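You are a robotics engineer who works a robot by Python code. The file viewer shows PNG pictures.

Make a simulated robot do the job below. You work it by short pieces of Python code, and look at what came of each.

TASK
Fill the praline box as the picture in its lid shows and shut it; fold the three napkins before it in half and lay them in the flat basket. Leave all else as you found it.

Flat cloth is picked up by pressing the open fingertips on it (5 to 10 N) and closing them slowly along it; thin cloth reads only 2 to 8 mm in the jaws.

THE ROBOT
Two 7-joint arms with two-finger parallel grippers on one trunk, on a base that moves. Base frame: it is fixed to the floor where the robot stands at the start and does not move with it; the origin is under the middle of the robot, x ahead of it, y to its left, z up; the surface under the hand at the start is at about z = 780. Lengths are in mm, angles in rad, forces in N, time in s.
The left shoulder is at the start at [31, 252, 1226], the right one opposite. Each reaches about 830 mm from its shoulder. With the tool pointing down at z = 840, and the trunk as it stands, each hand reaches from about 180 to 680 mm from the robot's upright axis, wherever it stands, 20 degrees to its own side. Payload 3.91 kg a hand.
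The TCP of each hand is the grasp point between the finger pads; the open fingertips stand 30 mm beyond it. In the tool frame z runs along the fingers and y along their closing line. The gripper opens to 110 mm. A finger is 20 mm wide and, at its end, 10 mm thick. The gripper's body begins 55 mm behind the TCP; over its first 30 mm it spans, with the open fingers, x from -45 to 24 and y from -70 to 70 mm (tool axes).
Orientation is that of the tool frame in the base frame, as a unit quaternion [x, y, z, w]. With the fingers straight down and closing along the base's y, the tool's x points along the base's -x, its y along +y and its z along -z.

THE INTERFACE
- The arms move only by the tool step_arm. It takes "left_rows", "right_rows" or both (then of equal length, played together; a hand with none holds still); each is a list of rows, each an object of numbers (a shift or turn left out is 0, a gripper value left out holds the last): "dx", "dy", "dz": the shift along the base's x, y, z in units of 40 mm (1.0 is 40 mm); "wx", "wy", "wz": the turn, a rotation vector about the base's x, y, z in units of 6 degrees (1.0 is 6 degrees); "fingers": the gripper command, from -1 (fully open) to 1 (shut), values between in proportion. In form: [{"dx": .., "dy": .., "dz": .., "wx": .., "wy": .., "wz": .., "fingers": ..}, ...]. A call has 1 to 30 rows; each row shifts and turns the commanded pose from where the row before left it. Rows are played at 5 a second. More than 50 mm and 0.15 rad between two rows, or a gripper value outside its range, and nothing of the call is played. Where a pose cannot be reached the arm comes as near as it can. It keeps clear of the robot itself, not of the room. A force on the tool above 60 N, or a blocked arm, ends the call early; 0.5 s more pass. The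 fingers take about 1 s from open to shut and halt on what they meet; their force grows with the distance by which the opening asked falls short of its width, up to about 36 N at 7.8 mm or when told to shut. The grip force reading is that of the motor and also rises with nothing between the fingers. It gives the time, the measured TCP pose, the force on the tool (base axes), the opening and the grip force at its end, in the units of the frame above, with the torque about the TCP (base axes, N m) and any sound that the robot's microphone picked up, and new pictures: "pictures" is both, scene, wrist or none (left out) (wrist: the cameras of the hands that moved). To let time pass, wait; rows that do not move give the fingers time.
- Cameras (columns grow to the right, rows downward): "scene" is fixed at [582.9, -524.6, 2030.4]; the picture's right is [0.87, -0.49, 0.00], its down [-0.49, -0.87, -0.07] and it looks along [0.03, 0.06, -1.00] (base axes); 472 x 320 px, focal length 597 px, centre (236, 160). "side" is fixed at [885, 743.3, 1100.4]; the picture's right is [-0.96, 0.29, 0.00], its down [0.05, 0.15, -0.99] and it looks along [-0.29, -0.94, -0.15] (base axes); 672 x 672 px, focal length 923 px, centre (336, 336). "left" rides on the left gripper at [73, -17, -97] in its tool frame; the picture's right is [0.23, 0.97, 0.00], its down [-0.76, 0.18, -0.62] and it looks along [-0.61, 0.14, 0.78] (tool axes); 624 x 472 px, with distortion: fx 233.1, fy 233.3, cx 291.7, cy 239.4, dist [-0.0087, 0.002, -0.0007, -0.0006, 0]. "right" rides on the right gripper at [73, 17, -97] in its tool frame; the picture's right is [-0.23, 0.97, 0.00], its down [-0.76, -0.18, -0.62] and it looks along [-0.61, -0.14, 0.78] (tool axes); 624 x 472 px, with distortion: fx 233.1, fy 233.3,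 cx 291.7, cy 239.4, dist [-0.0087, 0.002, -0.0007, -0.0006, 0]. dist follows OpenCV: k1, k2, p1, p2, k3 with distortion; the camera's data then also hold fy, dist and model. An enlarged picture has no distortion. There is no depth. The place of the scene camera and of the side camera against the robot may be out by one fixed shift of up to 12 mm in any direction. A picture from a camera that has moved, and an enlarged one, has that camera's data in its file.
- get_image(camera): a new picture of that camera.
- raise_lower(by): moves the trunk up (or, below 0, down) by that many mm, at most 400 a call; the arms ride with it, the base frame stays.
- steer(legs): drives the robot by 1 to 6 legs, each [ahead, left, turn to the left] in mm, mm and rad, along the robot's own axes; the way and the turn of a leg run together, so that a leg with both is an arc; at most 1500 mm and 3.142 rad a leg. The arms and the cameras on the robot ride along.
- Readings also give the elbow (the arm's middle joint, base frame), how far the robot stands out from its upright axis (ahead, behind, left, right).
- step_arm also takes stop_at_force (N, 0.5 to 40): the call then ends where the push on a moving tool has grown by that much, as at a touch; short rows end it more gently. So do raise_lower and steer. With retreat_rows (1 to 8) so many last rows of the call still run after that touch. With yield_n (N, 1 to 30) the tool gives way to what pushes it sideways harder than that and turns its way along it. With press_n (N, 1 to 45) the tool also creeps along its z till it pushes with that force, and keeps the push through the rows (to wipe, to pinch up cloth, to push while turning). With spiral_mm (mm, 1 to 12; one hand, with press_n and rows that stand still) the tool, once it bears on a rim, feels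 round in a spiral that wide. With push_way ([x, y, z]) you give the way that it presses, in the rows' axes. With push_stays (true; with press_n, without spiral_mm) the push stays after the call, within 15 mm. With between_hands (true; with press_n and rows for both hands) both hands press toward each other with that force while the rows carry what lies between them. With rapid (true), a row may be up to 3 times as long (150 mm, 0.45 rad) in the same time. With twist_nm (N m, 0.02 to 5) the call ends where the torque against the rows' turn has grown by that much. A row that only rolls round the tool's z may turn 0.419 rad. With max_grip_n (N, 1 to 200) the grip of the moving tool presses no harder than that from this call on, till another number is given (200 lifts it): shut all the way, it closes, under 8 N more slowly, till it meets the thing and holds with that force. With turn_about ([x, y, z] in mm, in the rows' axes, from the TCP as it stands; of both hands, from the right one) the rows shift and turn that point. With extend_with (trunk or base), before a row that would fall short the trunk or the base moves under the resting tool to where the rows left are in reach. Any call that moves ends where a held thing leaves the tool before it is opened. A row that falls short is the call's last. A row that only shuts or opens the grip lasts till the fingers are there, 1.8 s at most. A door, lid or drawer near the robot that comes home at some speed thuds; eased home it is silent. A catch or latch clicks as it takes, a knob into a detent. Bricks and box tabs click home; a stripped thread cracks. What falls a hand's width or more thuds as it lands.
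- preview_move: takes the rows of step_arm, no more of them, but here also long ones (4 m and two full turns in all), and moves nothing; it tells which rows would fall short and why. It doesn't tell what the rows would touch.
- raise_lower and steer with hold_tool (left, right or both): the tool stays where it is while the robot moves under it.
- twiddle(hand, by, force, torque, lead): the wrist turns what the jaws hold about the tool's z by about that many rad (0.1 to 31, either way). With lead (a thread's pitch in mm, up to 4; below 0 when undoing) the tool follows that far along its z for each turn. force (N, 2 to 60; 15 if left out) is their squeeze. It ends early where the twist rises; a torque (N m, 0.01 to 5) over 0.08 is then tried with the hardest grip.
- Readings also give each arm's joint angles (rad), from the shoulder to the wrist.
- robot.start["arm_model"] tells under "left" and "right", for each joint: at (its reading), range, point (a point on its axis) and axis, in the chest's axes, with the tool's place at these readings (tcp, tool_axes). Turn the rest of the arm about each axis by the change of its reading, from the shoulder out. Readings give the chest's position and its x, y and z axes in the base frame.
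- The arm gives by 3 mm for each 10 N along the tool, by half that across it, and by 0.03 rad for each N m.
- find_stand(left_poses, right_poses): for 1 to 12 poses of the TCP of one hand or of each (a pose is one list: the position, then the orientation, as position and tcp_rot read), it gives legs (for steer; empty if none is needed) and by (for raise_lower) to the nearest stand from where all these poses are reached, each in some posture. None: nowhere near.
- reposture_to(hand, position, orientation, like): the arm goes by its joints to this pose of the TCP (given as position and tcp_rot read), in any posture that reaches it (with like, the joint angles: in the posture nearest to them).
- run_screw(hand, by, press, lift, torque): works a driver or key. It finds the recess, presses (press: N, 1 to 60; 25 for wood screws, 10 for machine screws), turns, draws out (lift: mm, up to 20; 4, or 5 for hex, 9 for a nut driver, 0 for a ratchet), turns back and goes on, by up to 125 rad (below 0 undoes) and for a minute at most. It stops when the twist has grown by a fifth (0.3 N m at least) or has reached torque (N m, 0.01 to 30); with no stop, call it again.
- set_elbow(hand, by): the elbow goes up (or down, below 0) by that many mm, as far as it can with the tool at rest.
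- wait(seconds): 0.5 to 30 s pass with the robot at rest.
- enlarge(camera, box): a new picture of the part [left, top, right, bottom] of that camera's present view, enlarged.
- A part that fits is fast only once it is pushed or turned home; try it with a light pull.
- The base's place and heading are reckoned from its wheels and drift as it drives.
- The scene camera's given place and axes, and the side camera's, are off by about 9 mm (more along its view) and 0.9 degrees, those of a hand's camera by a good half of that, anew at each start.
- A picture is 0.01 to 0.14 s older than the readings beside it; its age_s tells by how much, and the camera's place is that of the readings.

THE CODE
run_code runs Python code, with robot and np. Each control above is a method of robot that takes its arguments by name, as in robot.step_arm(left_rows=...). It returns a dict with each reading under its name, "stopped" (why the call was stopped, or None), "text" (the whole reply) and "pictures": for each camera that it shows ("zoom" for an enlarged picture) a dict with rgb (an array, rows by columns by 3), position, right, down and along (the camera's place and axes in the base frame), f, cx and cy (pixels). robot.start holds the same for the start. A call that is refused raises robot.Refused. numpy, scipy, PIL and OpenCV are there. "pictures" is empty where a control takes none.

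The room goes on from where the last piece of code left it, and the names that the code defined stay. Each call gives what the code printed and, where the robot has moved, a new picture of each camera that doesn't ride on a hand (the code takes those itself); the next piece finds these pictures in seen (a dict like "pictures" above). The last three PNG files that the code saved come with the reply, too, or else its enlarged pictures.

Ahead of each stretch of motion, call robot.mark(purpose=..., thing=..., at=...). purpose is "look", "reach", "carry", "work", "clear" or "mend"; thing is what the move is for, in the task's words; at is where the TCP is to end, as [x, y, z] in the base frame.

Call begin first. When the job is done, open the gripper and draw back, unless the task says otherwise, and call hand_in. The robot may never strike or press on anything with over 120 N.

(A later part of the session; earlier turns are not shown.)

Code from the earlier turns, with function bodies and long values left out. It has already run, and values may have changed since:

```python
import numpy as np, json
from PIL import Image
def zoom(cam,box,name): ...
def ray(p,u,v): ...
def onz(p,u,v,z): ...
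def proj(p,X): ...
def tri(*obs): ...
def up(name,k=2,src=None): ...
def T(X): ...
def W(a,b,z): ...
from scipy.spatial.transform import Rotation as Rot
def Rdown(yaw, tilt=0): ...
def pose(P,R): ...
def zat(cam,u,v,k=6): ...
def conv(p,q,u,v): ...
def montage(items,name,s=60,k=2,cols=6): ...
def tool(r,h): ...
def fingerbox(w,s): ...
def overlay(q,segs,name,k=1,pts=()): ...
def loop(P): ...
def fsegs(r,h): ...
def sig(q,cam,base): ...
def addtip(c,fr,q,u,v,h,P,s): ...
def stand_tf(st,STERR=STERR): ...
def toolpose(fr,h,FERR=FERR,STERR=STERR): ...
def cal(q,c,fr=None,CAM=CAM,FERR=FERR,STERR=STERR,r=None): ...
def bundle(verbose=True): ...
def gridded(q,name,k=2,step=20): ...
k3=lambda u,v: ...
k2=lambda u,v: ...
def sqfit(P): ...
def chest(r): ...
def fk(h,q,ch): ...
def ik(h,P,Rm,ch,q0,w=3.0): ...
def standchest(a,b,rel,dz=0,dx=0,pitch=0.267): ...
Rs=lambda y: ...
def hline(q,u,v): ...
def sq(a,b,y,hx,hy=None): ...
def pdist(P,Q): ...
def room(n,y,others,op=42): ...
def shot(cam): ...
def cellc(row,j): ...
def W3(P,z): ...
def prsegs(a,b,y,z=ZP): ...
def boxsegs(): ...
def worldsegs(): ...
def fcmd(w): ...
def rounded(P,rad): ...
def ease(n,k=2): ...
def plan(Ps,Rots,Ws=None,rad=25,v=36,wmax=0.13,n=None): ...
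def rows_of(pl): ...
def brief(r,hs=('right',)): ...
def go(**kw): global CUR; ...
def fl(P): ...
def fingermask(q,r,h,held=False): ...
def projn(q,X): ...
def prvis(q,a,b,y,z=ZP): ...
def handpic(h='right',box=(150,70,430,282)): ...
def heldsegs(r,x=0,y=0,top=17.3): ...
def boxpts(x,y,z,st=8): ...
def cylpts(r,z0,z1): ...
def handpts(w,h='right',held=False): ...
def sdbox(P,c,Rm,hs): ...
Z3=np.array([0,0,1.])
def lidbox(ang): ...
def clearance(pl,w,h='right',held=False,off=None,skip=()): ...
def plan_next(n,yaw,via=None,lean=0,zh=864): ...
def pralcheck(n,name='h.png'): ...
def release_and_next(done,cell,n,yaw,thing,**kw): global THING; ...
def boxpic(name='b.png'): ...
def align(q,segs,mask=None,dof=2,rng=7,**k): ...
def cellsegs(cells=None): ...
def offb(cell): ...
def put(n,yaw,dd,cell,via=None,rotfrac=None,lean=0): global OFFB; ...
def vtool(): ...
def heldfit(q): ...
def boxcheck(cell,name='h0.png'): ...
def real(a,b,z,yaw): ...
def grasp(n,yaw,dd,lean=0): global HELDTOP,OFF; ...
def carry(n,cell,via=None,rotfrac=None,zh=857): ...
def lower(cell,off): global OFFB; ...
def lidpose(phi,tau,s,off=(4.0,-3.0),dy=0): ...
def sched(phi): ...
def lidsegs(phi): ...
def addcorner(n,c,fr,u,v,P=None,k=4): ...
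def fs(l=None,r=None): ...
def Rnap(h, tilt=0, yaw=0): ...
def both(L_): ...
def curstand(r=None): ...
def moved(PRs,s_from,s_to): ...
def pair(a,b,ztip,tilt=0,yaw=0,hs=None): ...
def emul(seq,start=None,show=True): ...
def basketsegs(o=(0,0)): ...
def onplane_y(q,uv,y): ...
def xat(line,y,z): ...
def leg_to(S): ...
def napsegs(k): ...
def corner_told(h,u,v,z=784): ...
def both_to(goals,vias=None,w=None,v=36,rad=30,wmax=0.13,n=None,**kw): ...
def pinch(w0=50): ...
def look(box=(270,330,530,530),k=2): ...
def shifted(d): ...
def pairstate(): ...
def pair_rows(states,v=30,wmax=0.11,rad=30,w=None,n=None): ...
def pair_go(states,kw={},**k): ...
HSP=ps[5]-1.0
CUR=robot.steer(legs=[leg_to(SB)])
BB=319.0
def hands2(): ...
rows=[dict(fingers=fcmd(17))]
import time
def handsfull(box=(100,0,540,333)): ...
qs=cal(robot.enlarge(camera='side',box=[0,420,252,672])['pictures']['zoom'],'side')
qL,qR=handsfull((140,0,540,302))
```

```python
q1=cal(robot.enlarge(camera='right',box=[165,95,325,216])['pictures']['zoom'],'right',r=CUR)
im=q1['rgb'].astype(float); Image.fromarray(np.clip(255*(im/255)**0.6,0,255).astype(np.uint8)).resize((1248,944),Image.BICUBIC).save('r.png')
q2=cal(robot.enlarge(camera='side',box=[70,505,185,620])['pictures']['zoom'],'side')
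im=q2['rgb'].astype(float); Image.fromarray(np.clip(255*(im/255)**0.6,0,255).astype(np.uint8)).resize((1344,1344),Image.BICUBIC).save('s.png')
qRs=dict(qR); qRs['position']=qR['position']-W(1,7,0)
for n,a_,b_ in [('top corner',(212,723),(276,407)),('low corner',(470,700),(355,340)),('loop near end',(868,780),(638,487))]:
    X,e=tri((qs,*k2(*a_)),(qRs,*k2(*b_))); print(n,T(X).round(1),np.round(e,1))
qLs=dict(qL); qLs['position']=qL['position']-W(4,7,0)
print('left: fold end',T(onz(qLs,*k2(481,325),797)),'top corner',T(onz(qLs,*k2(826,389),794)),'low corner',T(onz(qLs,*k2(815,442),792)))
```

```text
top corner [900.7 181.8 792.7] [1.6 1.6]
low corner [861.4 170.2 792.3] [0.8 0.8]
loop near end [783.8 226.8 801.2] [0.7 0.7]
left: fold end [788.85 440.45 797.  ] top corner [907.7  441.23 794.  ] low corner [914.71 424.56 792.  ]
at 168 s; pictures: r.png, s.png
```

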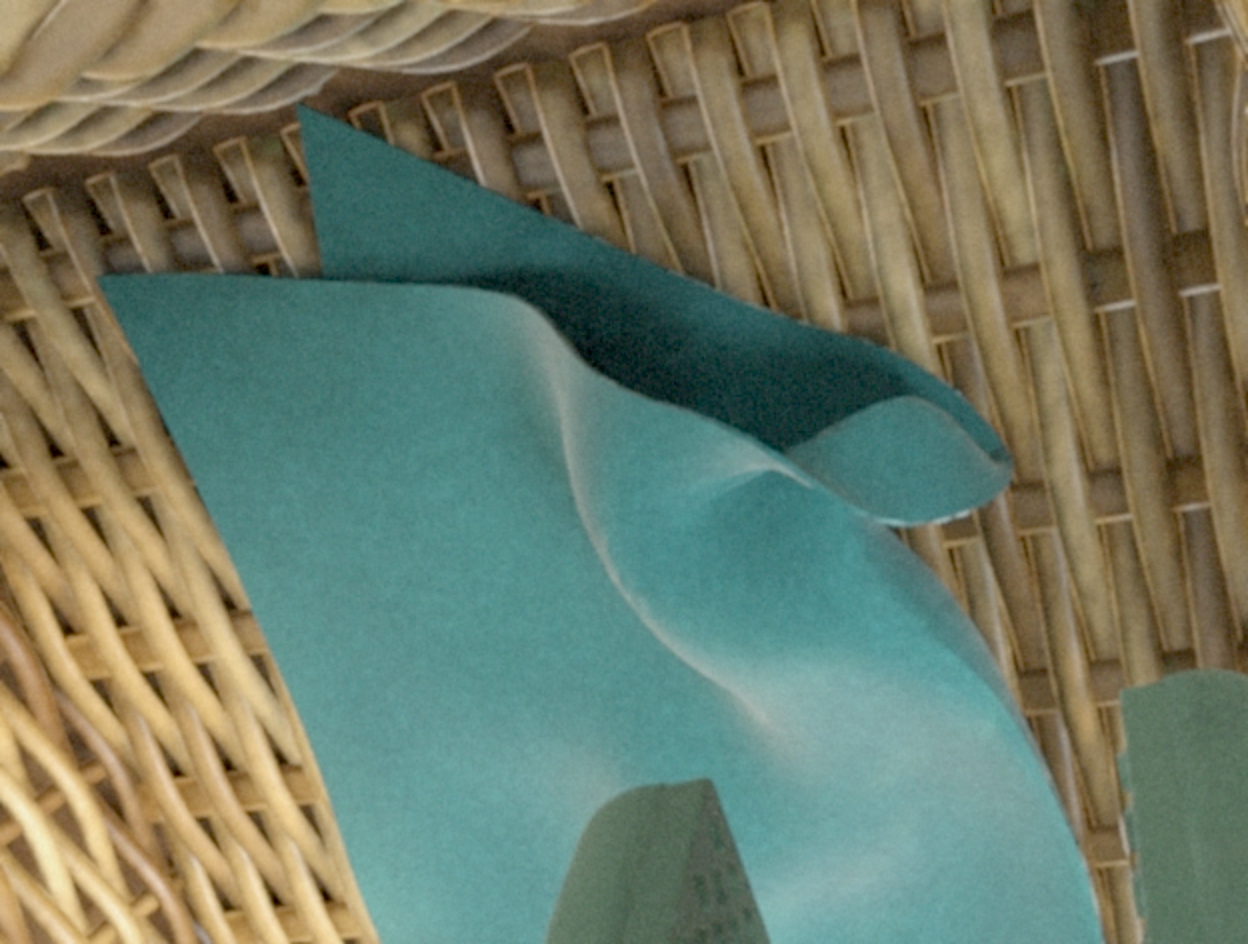

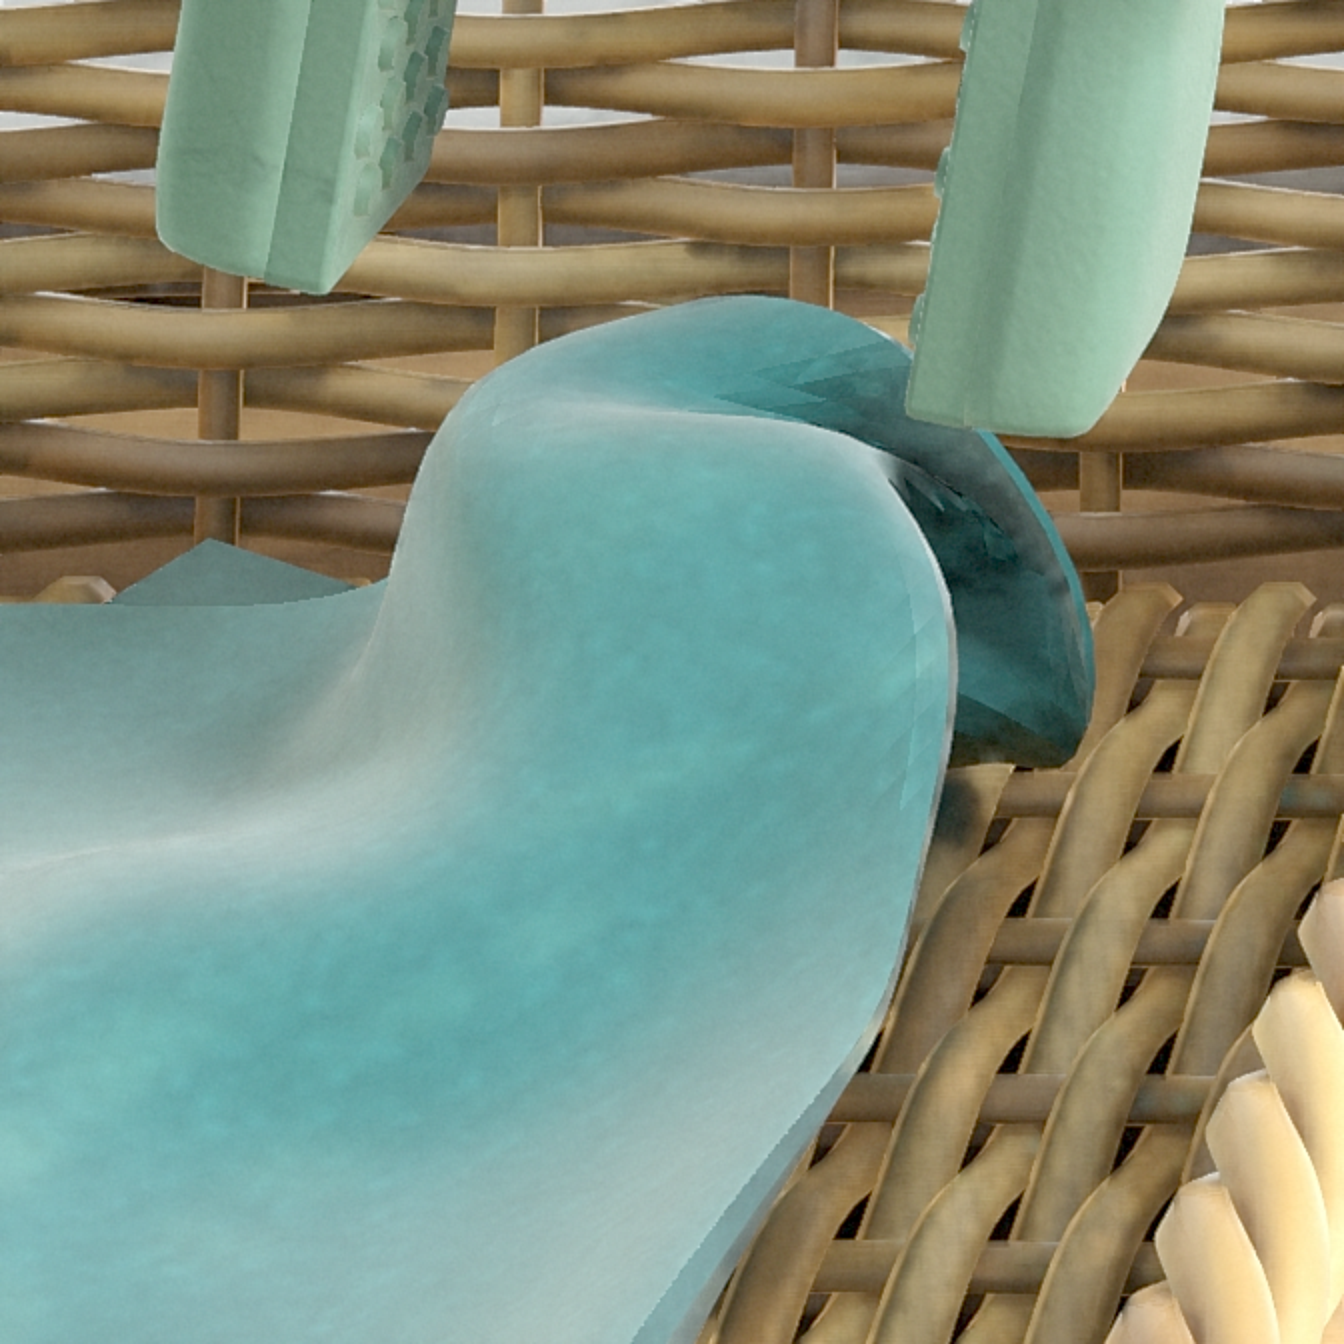

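```python
q1s=dict(q1); q1s['position']=q1['position']-W(1,7,0)
sc=[(400,520),(430,440),(480,385),(540,345),(600,325),(680,302),(745,295),(800,302),(850,320),(910,355),(985,430),(1060,550),(1095,680),(1085,750)]
rc=np.array([(400,285),(510,295),(545,320),(580,362),(630,390),(680,405),(730,428),(780,460),(830,495),(880,522),(940,520),(990,497),(1012,470),(995,440),(950,390),(880,345)],float)
rcd=np.concatenate([np.linspace(rc[i],rc[i+1],15) for i in range(len(rc)-1)])
for s_ in sc:
    res=[tri((q2,*k2(*s_)),(q1s,*k2(*r_))) for r_ in rcd]; e=np.array([r_[1][0] for r_ in res])
    idx=[i for i in range(1,len(e)-1) if e[i]<=e[i-1] and e[i]<e[i+1] and e[i]<1.5]
    print(s_,[(T(res[i][0]).round(),rcd[i].round()) for i in idx])
print('fold hump')
sc=[(700,415),(800,425),(870,450),(930,540),(955,650),(935,850),(890,1000)]
rc=np.array([(780,470),(880,520),(940,575),(1000,680),(1060,790),(1095,900)],float); rcd=np.concatenate([np.linspace(rc[i],rc[i+1],25) for i in range(len(rc)-1)])
for s_ in sc:
    res=[tri((q2,*k2(*s_)),(q1s,*k2(*r_))) for r_ in rcd]; e=np.array([r_[1][0] for r_ in res]); i=e.argmin(); print(s_,T(res[i][0]).round(),rcd[i].round(),round(e[i],1))
```

```text
(400, 520) [(array([842., 193., 803.]), array([479., 292.]))]
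(430, 440) [(array([839., 192., 809.]), array([471., 291.]))]
(480, 385) [(array([836., 191., 813.]), array([479., 292.])), (array([834., 192., 813.]), array([510., 295.]))]
(540, 345) [(array([831., 192., 816.]), array([510., 295.])), (array([829., 195., 817.]), array([545., 320.]))]
(600, 325) [(array([825., 195., 819.]), array([552., 329.])), (array([824., 199., 820.]), array([580., 362.]))]
(680, 302) [(array([818., 202., 823.]), array([619., 384.])), (array([817., 202., 823.]), array([630., 390.]))]
(745, 295) [(array([813., 204., 825.]), array([666., 401.])), (array([812., 205., 825.]), array([680., 405.]))]
(800, 302) [(array([808., 207., 825.]), array([709., 418.])), (array([807., 208., 825.]), array([730., 428.]))]
(850, 320) [(array([804., 211., 825.]), array([759., 446.])), (array([802., 212., 825.]), array([780., 460.]))]
(910, 355) [(array([798., 217., 825.]), array([823., 490.])), (array([798., 217., 825.]), array([830., 495.]))]
(985, 430) [(array([792., 223., 821.]), array([897., 521.]))]
(1060, 550) [(array([786., 226., 813.]), array([965., 508.])), (array([785., 225., 813.]), array([990., 497.])), (array([789., 211., 808.]), array([920., 371.]))]
(1095, 680) [(array([784., 227., 804.]), array([1004.,  480.])), (array([785., 221., 802.]), array([989., 433.])), (array([787., 216., 800.]), array([950., 390.]))]
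(1085, 750) [(array([784., 228., 799.]), array([1009.,  474.])), (array([785., 225., 798.]), array([1000.,  449.])), (array([785., 224., 797.]), array([995., 440.]))]
fold hump
(700, 415) [809. 216. 818.] [780. 470.] 4.3
(800, 425) [806. 216. 819.] [780. 470.] 0.8
(870, 450) [801. 219. 818.] [822. 491.] 0.0
(930, 540) [795. 227. 815.] [895. 534.] 0.0
(955, 650) [791. 238. 811.] [958. 606.] 0.0
(935, 850) [789. 259. 805.] [1025.  726.] 0.0
(890, 1000) [791. 265. 797.] [1032.  740.] 0.0
at 168 s; pictures: none, as the robot has not moved
```

```python
OH={'left':np.array([4.,7]),'right':np.array([1.,7])}
def tipose(h,a,b,z,tilt=8,yaw=-1.8):
    R_=Rot.from_rotvec(Z3*np.radians(yaw))*Rnap(h,tilt); return (W(a+OH[h][0],b+OH[h][1],z)-R_.apply([0,0,30]),R_)
def tipT(h): p,R_=tool(CUR,h); return T(p+R_.apply([0,0,30]))-[*OH[h],0]
G={'left':tipose('left',815,412,803),'right':tipose('right',797,262,815)}
V={'left':tipose('left',808,410,865),'right':tipose('right',795,255,868)}
robot.mark(purpose='mend',thing='teal napkin',at=fl(tipose('right',790,188,802)[0]))
both_to(G,[V],w=[4,0],v=22,rad=25)
go(left_rows=[dict()]*3,press_n=4,push_stays=True); print('pin',tipT('left'))
qL,qR=handsfull((140,30,540,332))
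```

```text
left T [815.1 419.1 832.5] F [0.1, 0.1, -0.1] w 0.0 g 28.3 elbow [ 562.  605. 1118.] q [ 1.5   0.42 -1.65  1.25  1.24 -1.17 -0.79]
right T [793.5 269.5 844.4] F [-0.3, 0.6, 0.9] w 0.0 g 28.0 elbow [ 625.    1. 1088.] q [ 1.41  0.07 -1.5   1.14  1.03 -1.38 -0.34]
t 170.2 stopped None {"left joints allow a turn about the tool's z of": [2.269, -4.538], "right joints allow a turn about the tool's z of": [3.84, -2.618]}
left T [815.4 419.8 828.3] F [0.1, 0.0, -0.1] w 0.0 g 27.4 elbow [ 562.  604. 1116.] q [ 1.49  0.42 -1.65  1.24  1.24 -1.16 -0.79]
t 171.1 stopped None {'left_mean force': [0.18, 0.11, -0.13], 'left_still pressing with': 4, 'right_mean force': [-0.38, 0.52, 0.85], "left joints allow a turn about the tool's z of": [2.269, -4.538]}
pin [815.54 412.55 798.59]
at 171 s; pictures: scene, side, r.png, l.png
```

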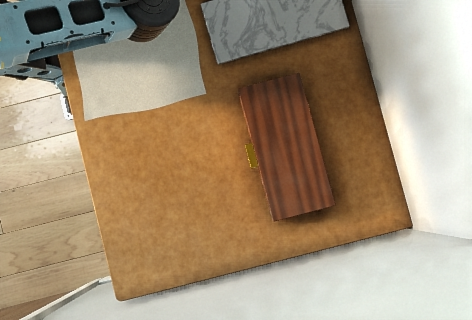

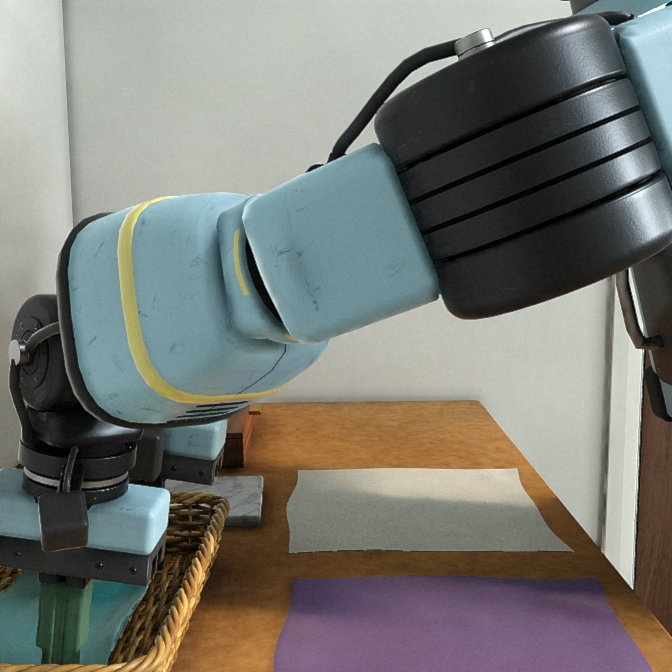

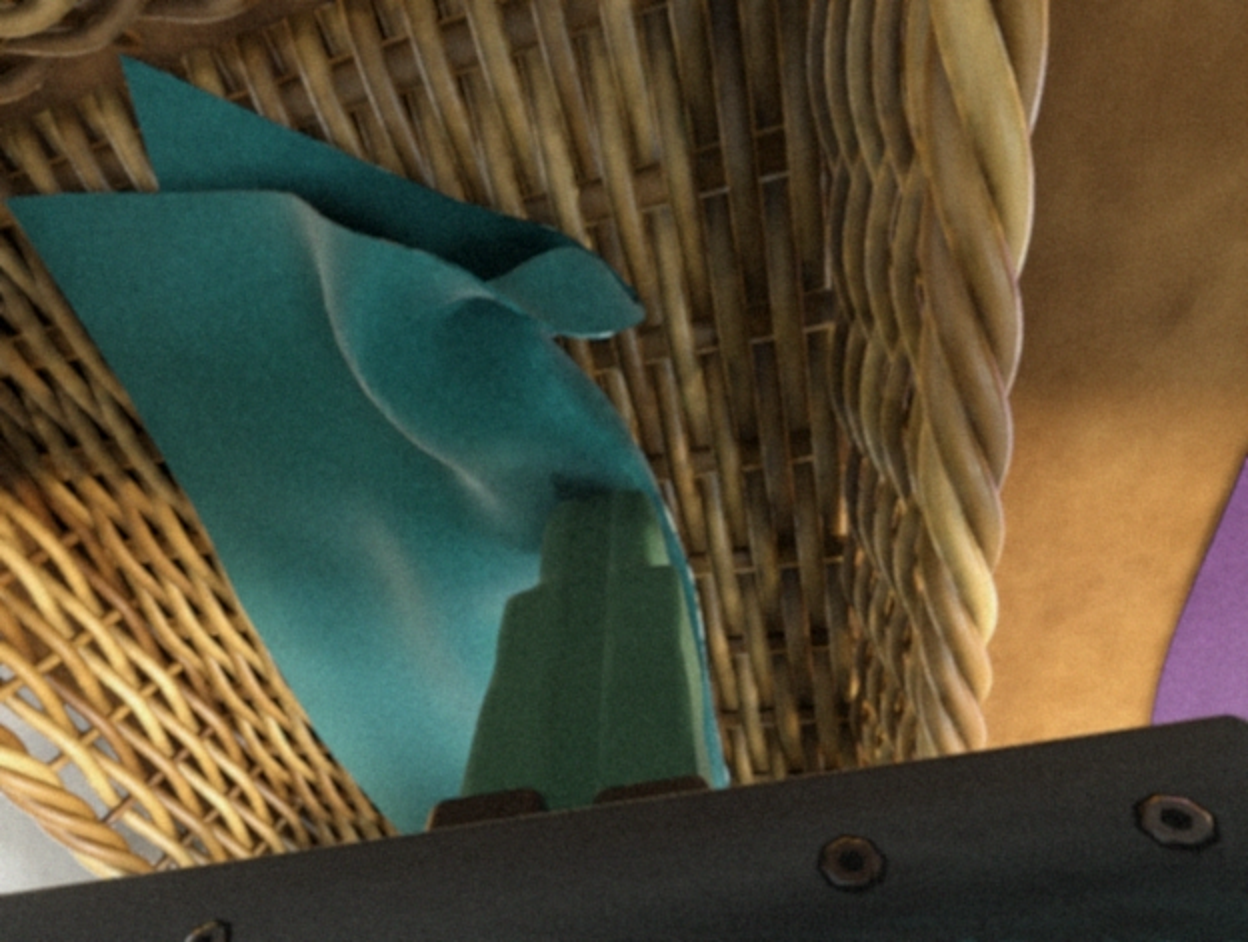

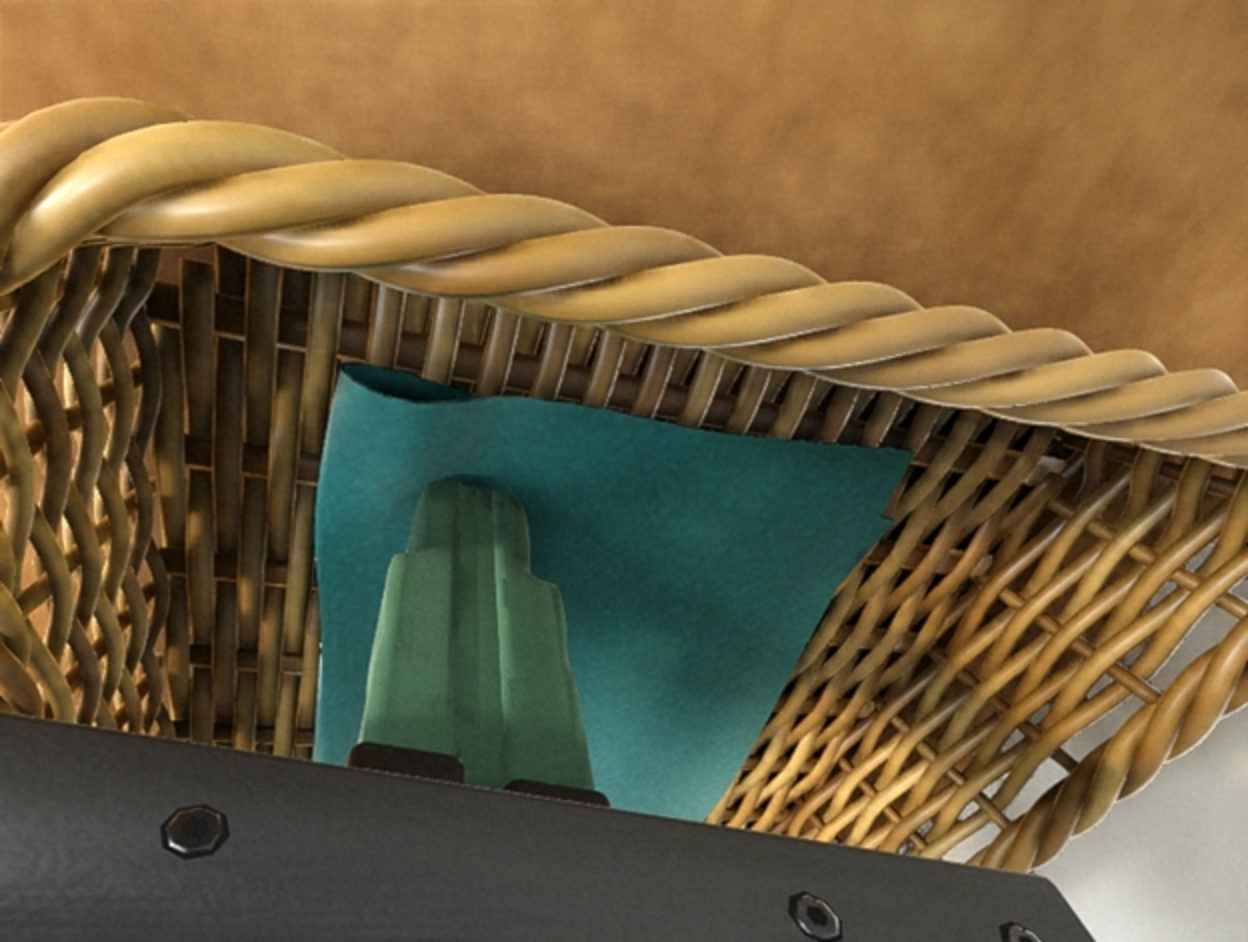

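```python
def one_to(h,seq,w=None,v=8,rad=10,**kw):
    p,R_=tool(CUR,h); ws=None if w is None else [CUR[h+'_gripper_width']]+list(w)
    rows=rows_of(plan([p]+[s[0] for s in seq],[R_]+[s[1] for s in seq],ws,rad=rad,v=v))
    pv=robot.preview_move(**{h+'_rows':rows})['text']; assert 'every row' in pv,pv
    return go(**{h+'_rows':rows},**kw)
one_to('right',[tipose('right',792,240,806),tipose('right',789,190,802)],v=5,stop_at_force=6)
brief(CUR,('left',)); print(tipT('left'),tipT('right'))
qL,qR=handsfull((120,30,520,332))
qs=cal(robot.enlarge(camera='side',box=[0,470,202,672])['pictures']['zoom'],'side'); overlay(qs,[],'s.png',1)
```

```text
right T [785.  196.9 831.6] F [-0.6, 0.4, 0.7] w 0.0 g 28.1 elbow [ 622.  -71. 1082.] q [ 1.38  0.29 -1.52  1.36  1.02 -1.36 -0.33]
t 175.1 stopped None {'left_still pressing with': 4, "right joints allow a turn about the tool's z of": [4.014, -2.793]}
left T [816.3 419.4 823. ] F [-0.3, 0.5, 3.4] w 0.0 g 27.7 elbow [ 562.  601. 1113.] q [ 1.48  0.41 -1.65  1.22  1.23 -1.15 -0.8 ]
t 175.1 stopped None {'left_still pressing with': 4, "right joints allow a turn about the tool's z of": [4.014, -2.793]}
[816.47 412.28 793.28] [788.1  189.82 801.88]
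at 175 s; pictures: scene, side, r.png, l.png, s.png
```

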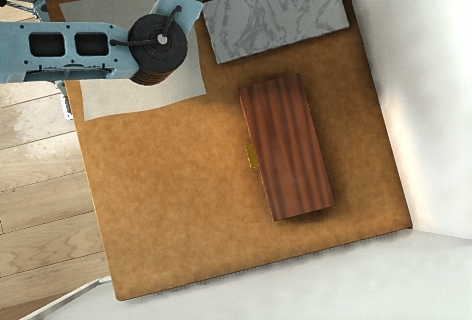

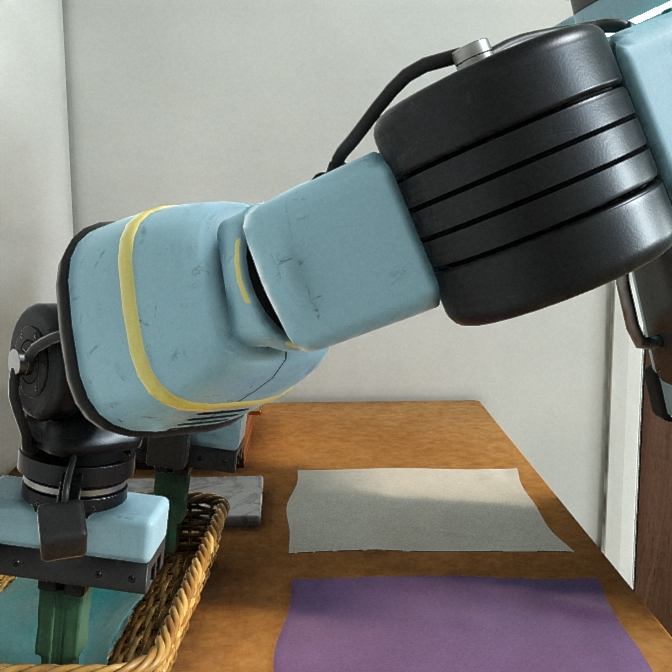

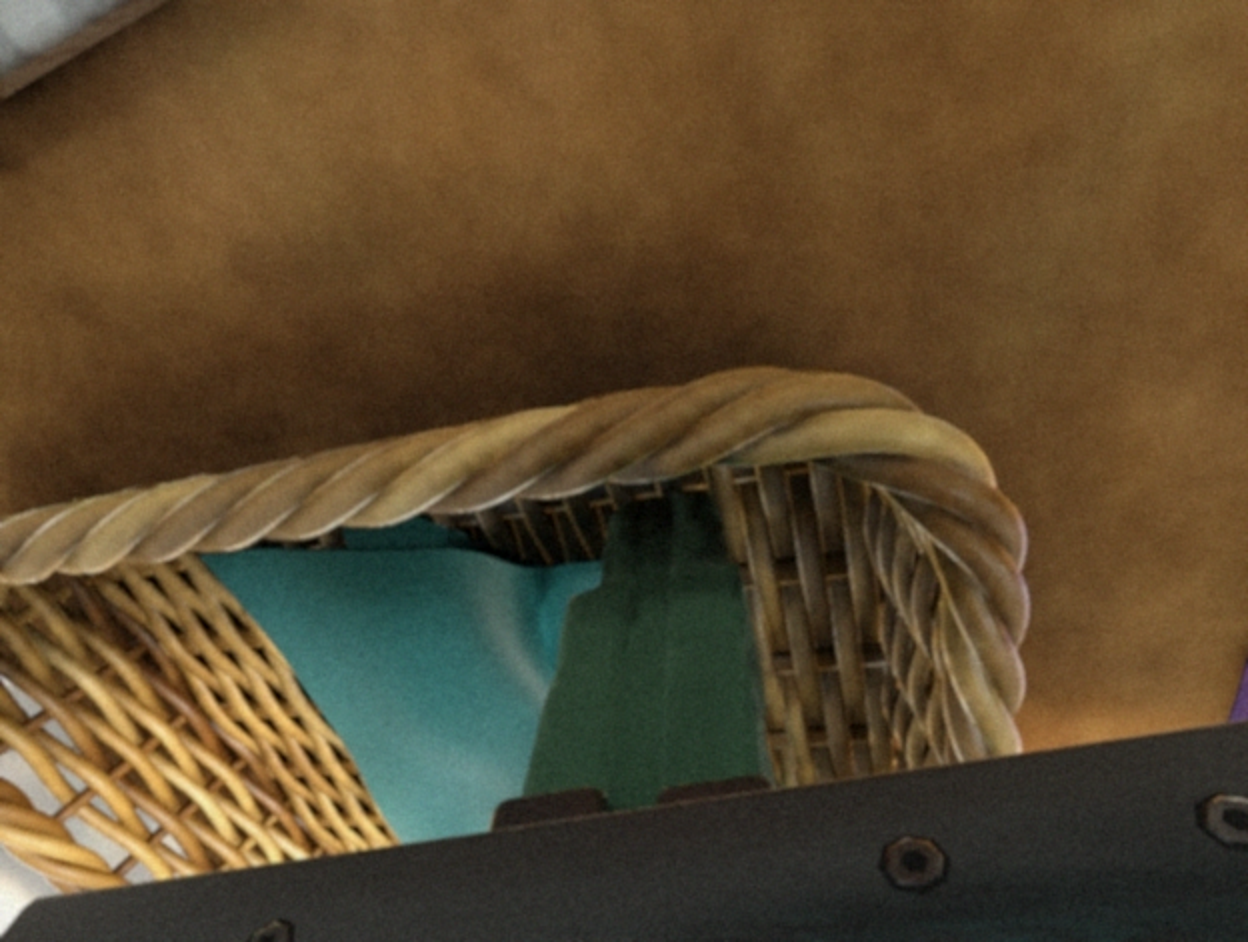

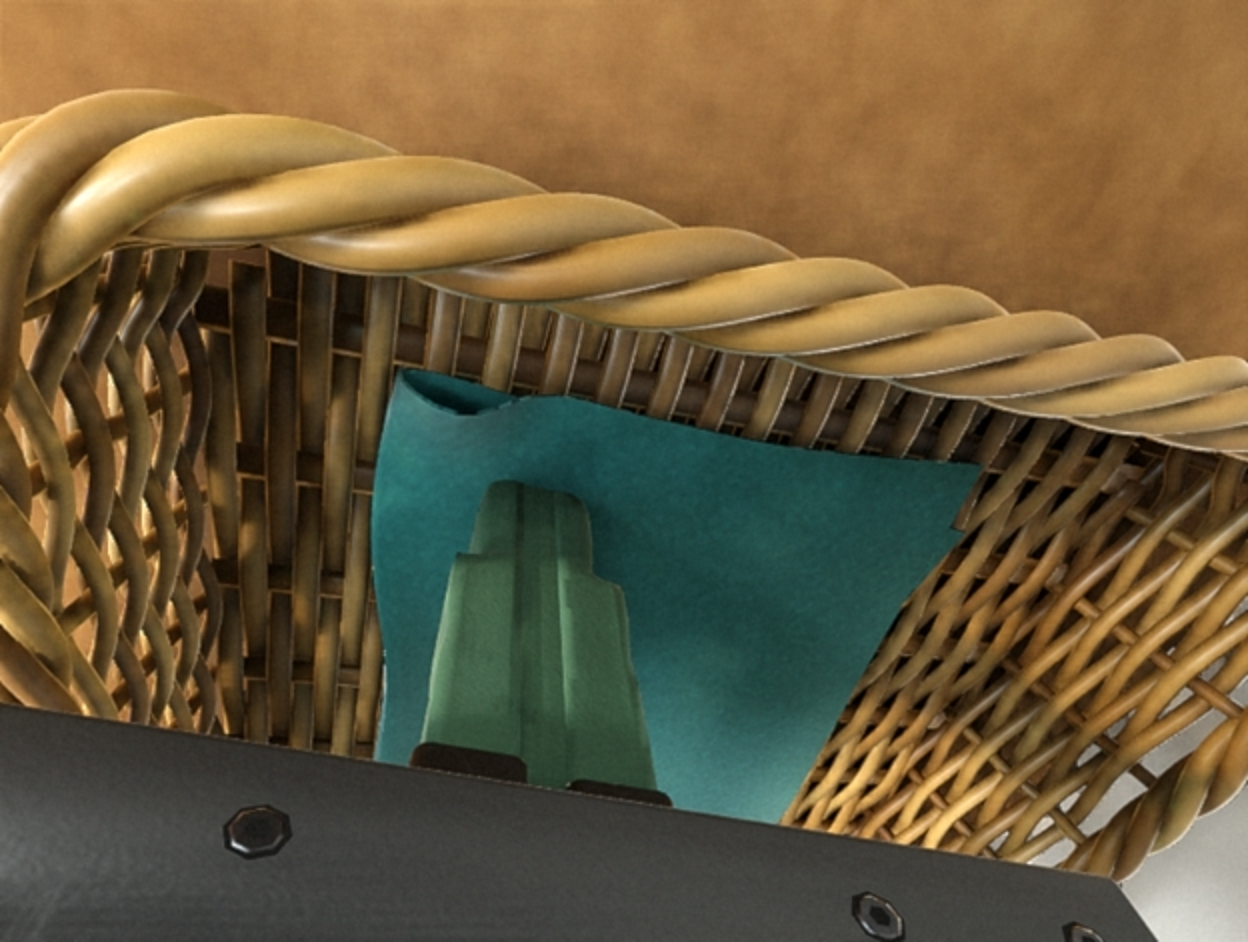

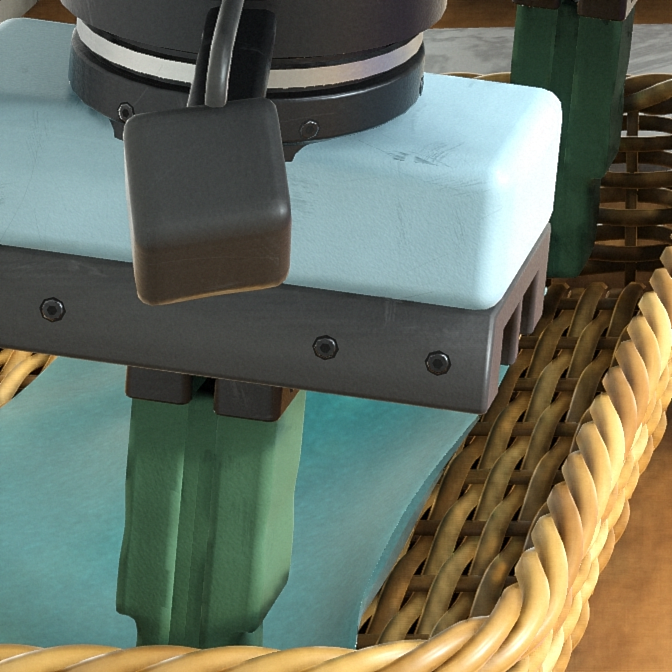

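```python
one_to('right',[tipose('right',785,192,860),tipose('right',775,212,890)],w=[0,20],v=20,rad=20)
time.sleep(0.5)
qR=cal(robot.enlarge(camera='right',box=[110,60,370,256])['pictures']['zoom'],'right',r=CUR)
def gam(q,name,k=2,g=0.65): 
    im=q['rgb'].astype(float); Image.fromarray(np.clip(255*(im/255)**g,0,255).astype(np.uint8)).resize((im.shape[1]*k,im.shape[0]*k),Image.BICUBIC).save(name)
gam(qR,'r.png')
qs=cal(robot.enlarge(camera='side',box=[0,470,202,672])['pictures']['zoom'],'side'); overlay(qs,[],'s.png',1)
```

```text
right T [771.6 219.5 919.6] F [-0.2, 0.5, 0.4] w 18.5 g 0.0 elbow [ 638.  -69. 1121.] q [ 1.5   0.28 -1.47  1.51  1.11 -1.53 -0.23]
t 177.0 stopped None {'left_still pressing with': 4, "right joints allow a turn about the tool's z of": [4.014, -2.793]}
at 177 s; pictures: scene, side, r.png, s.png
```

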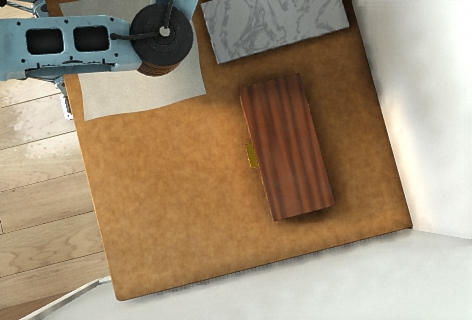

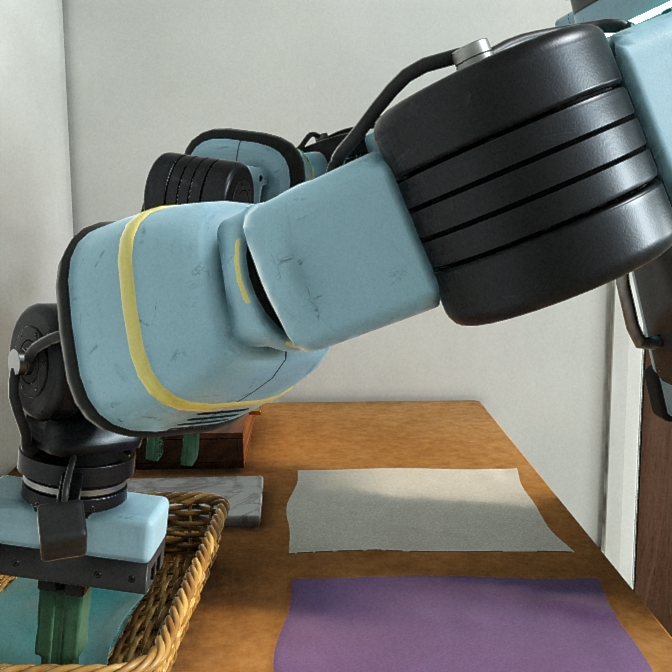

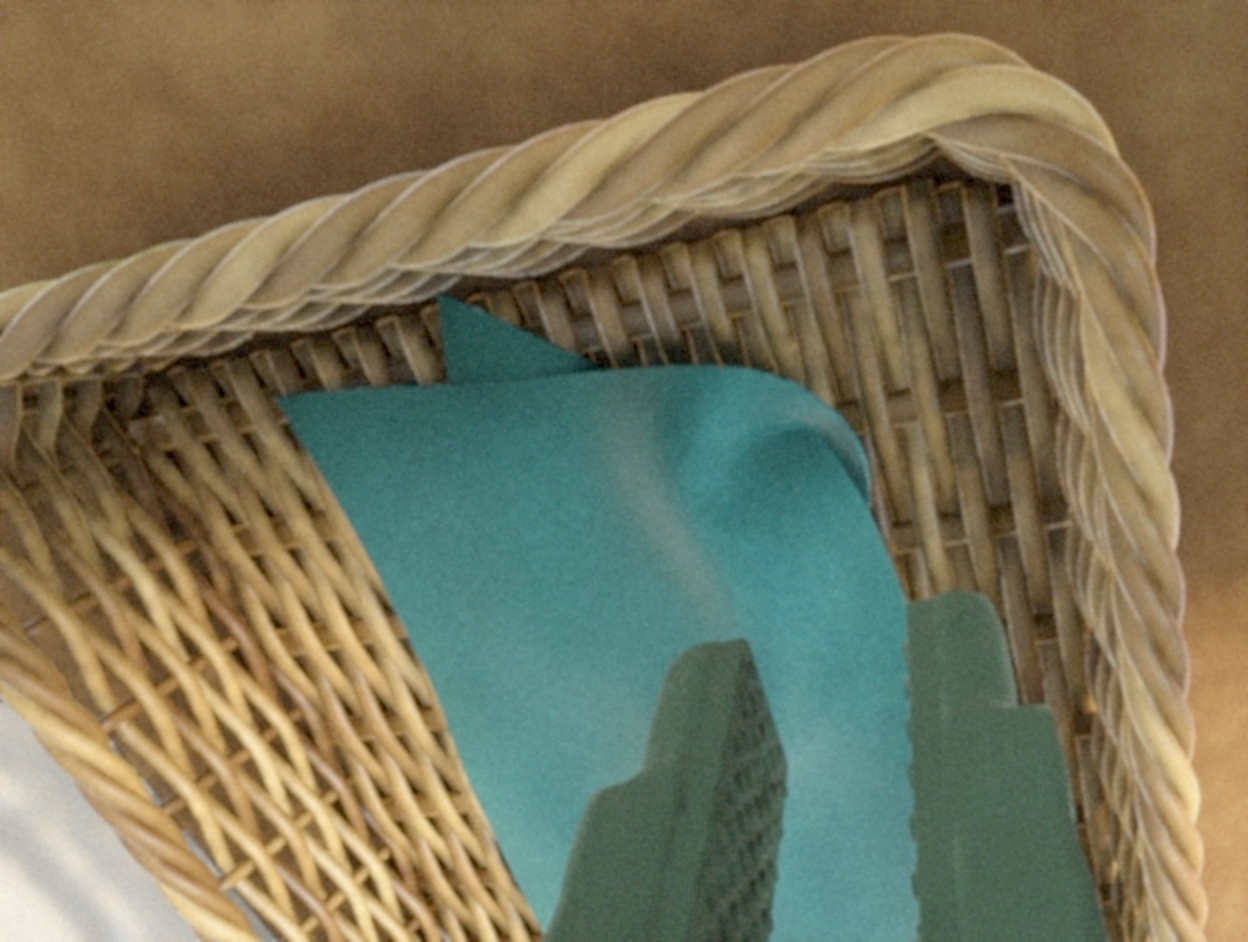

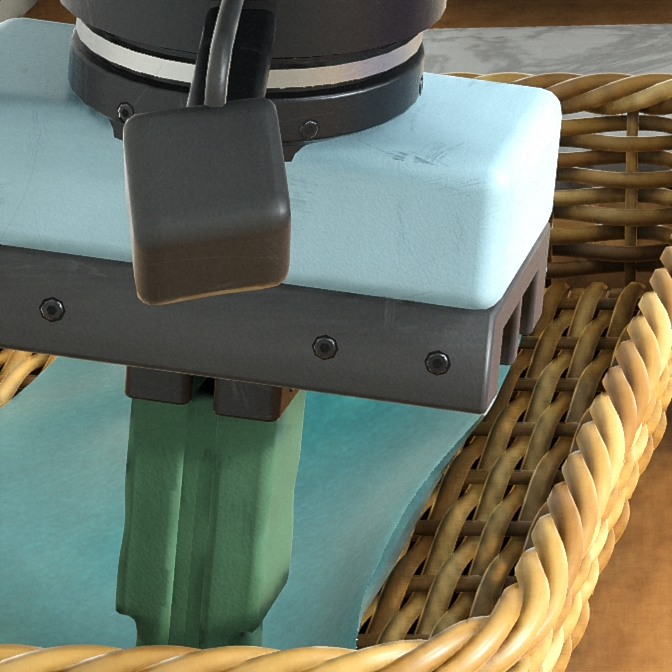

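```python
qs=cal(robot.enlarge(camera='scene',box=[150,0,330,122])['pictures']['zoom'],'scene')
print(proj(cal(shot('scene'),'scene'),W(861,311,800)))
qL,qR=handsfull()
q=shot('scene'); gam(q,'sc.png',2,0.8)
```

```text
[ 244.24 -113.98]
at 177 s; pictures: r.png, l.png, sc.png
```

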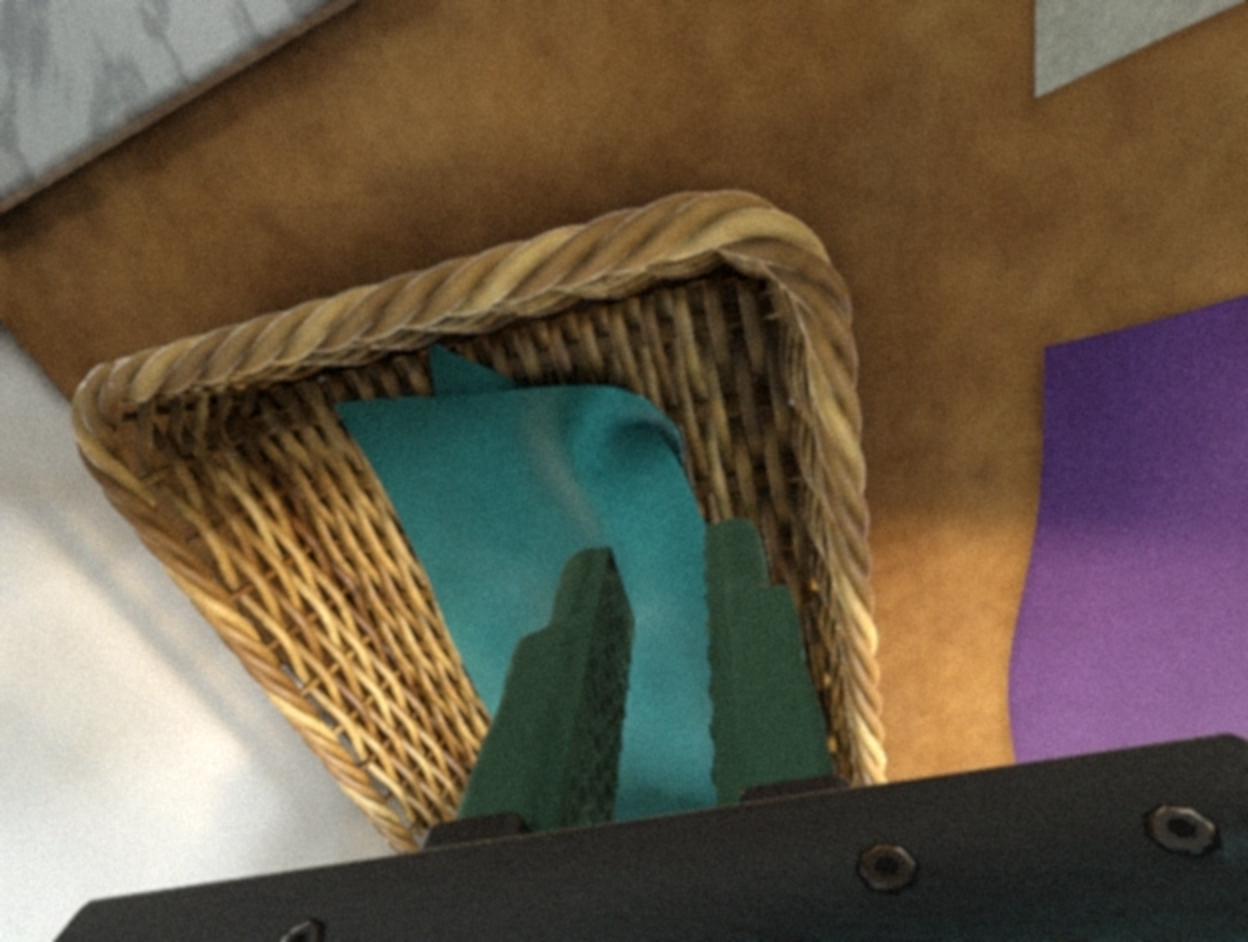

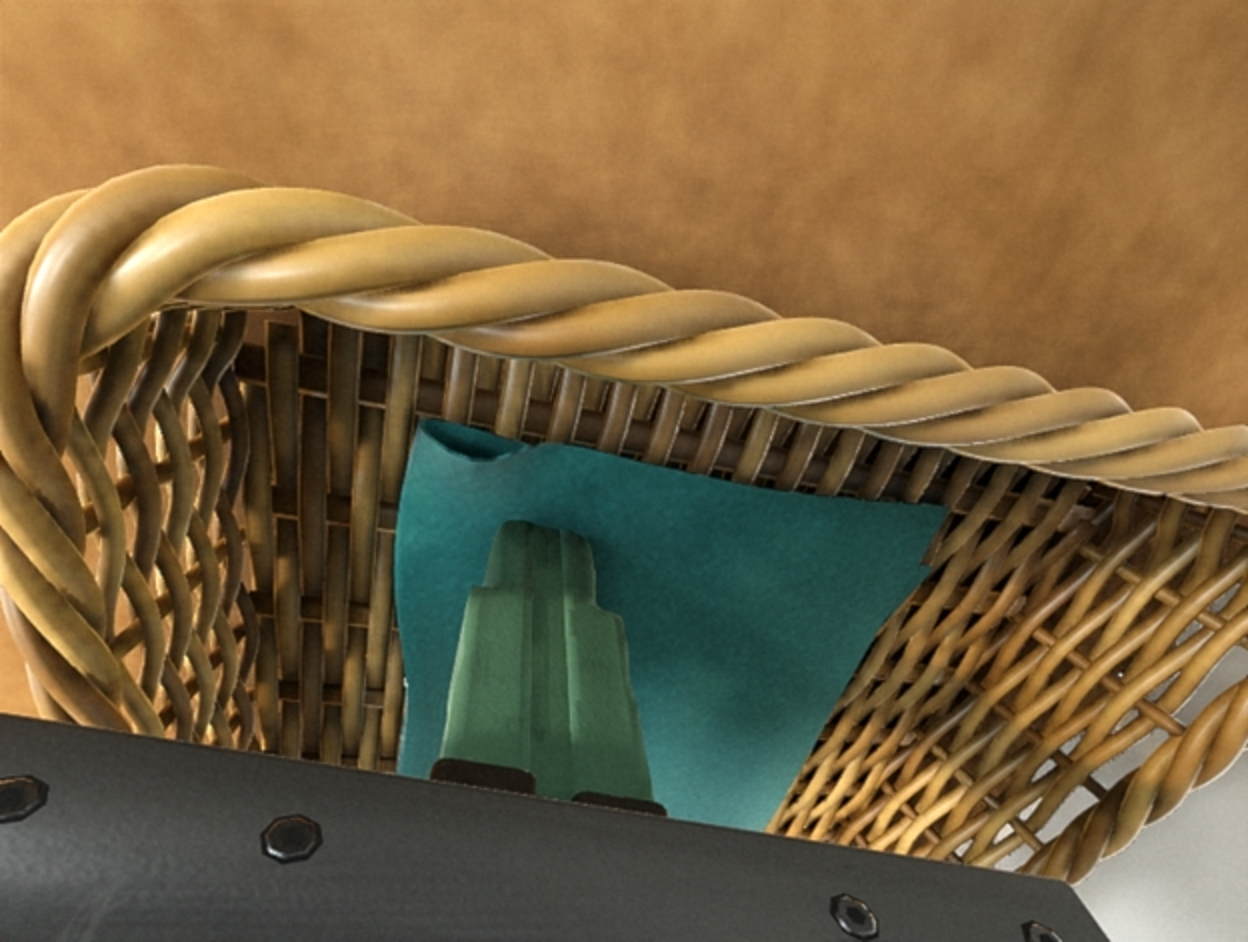

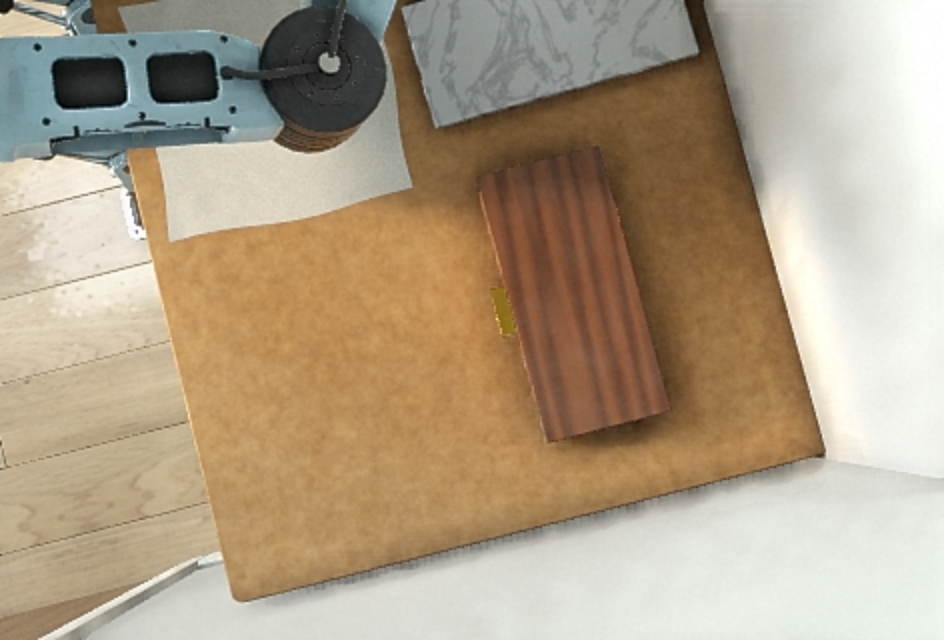

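```python
q1=cal(robot.enlarge(camera='right',box=[150,95,310,215])['pictures']['zoom'],'right',r=CUR); gam(q1,'r.png',2,0.6)
q2=cal(robot.enlarge(camera='side',box=[230,360,470,560])['pictures']['zoom'],'side'); gam(q2,'s.png',2,0.7)
q3=cal(robot.enlarge(camera='left',box=[220,120,460,300])['pictures']['zoom'],'left',r=CUR); gam(q3,'l.png',2,0.6)
print(q1['rgb'].shape,q2['rgb'].shape,q3['rgb'].shape)
```

```text
(471, 624, 3) (672, 672, 3) (471, 624, 3)
at 177 s; pictures: r.png, s.png, l.png
```

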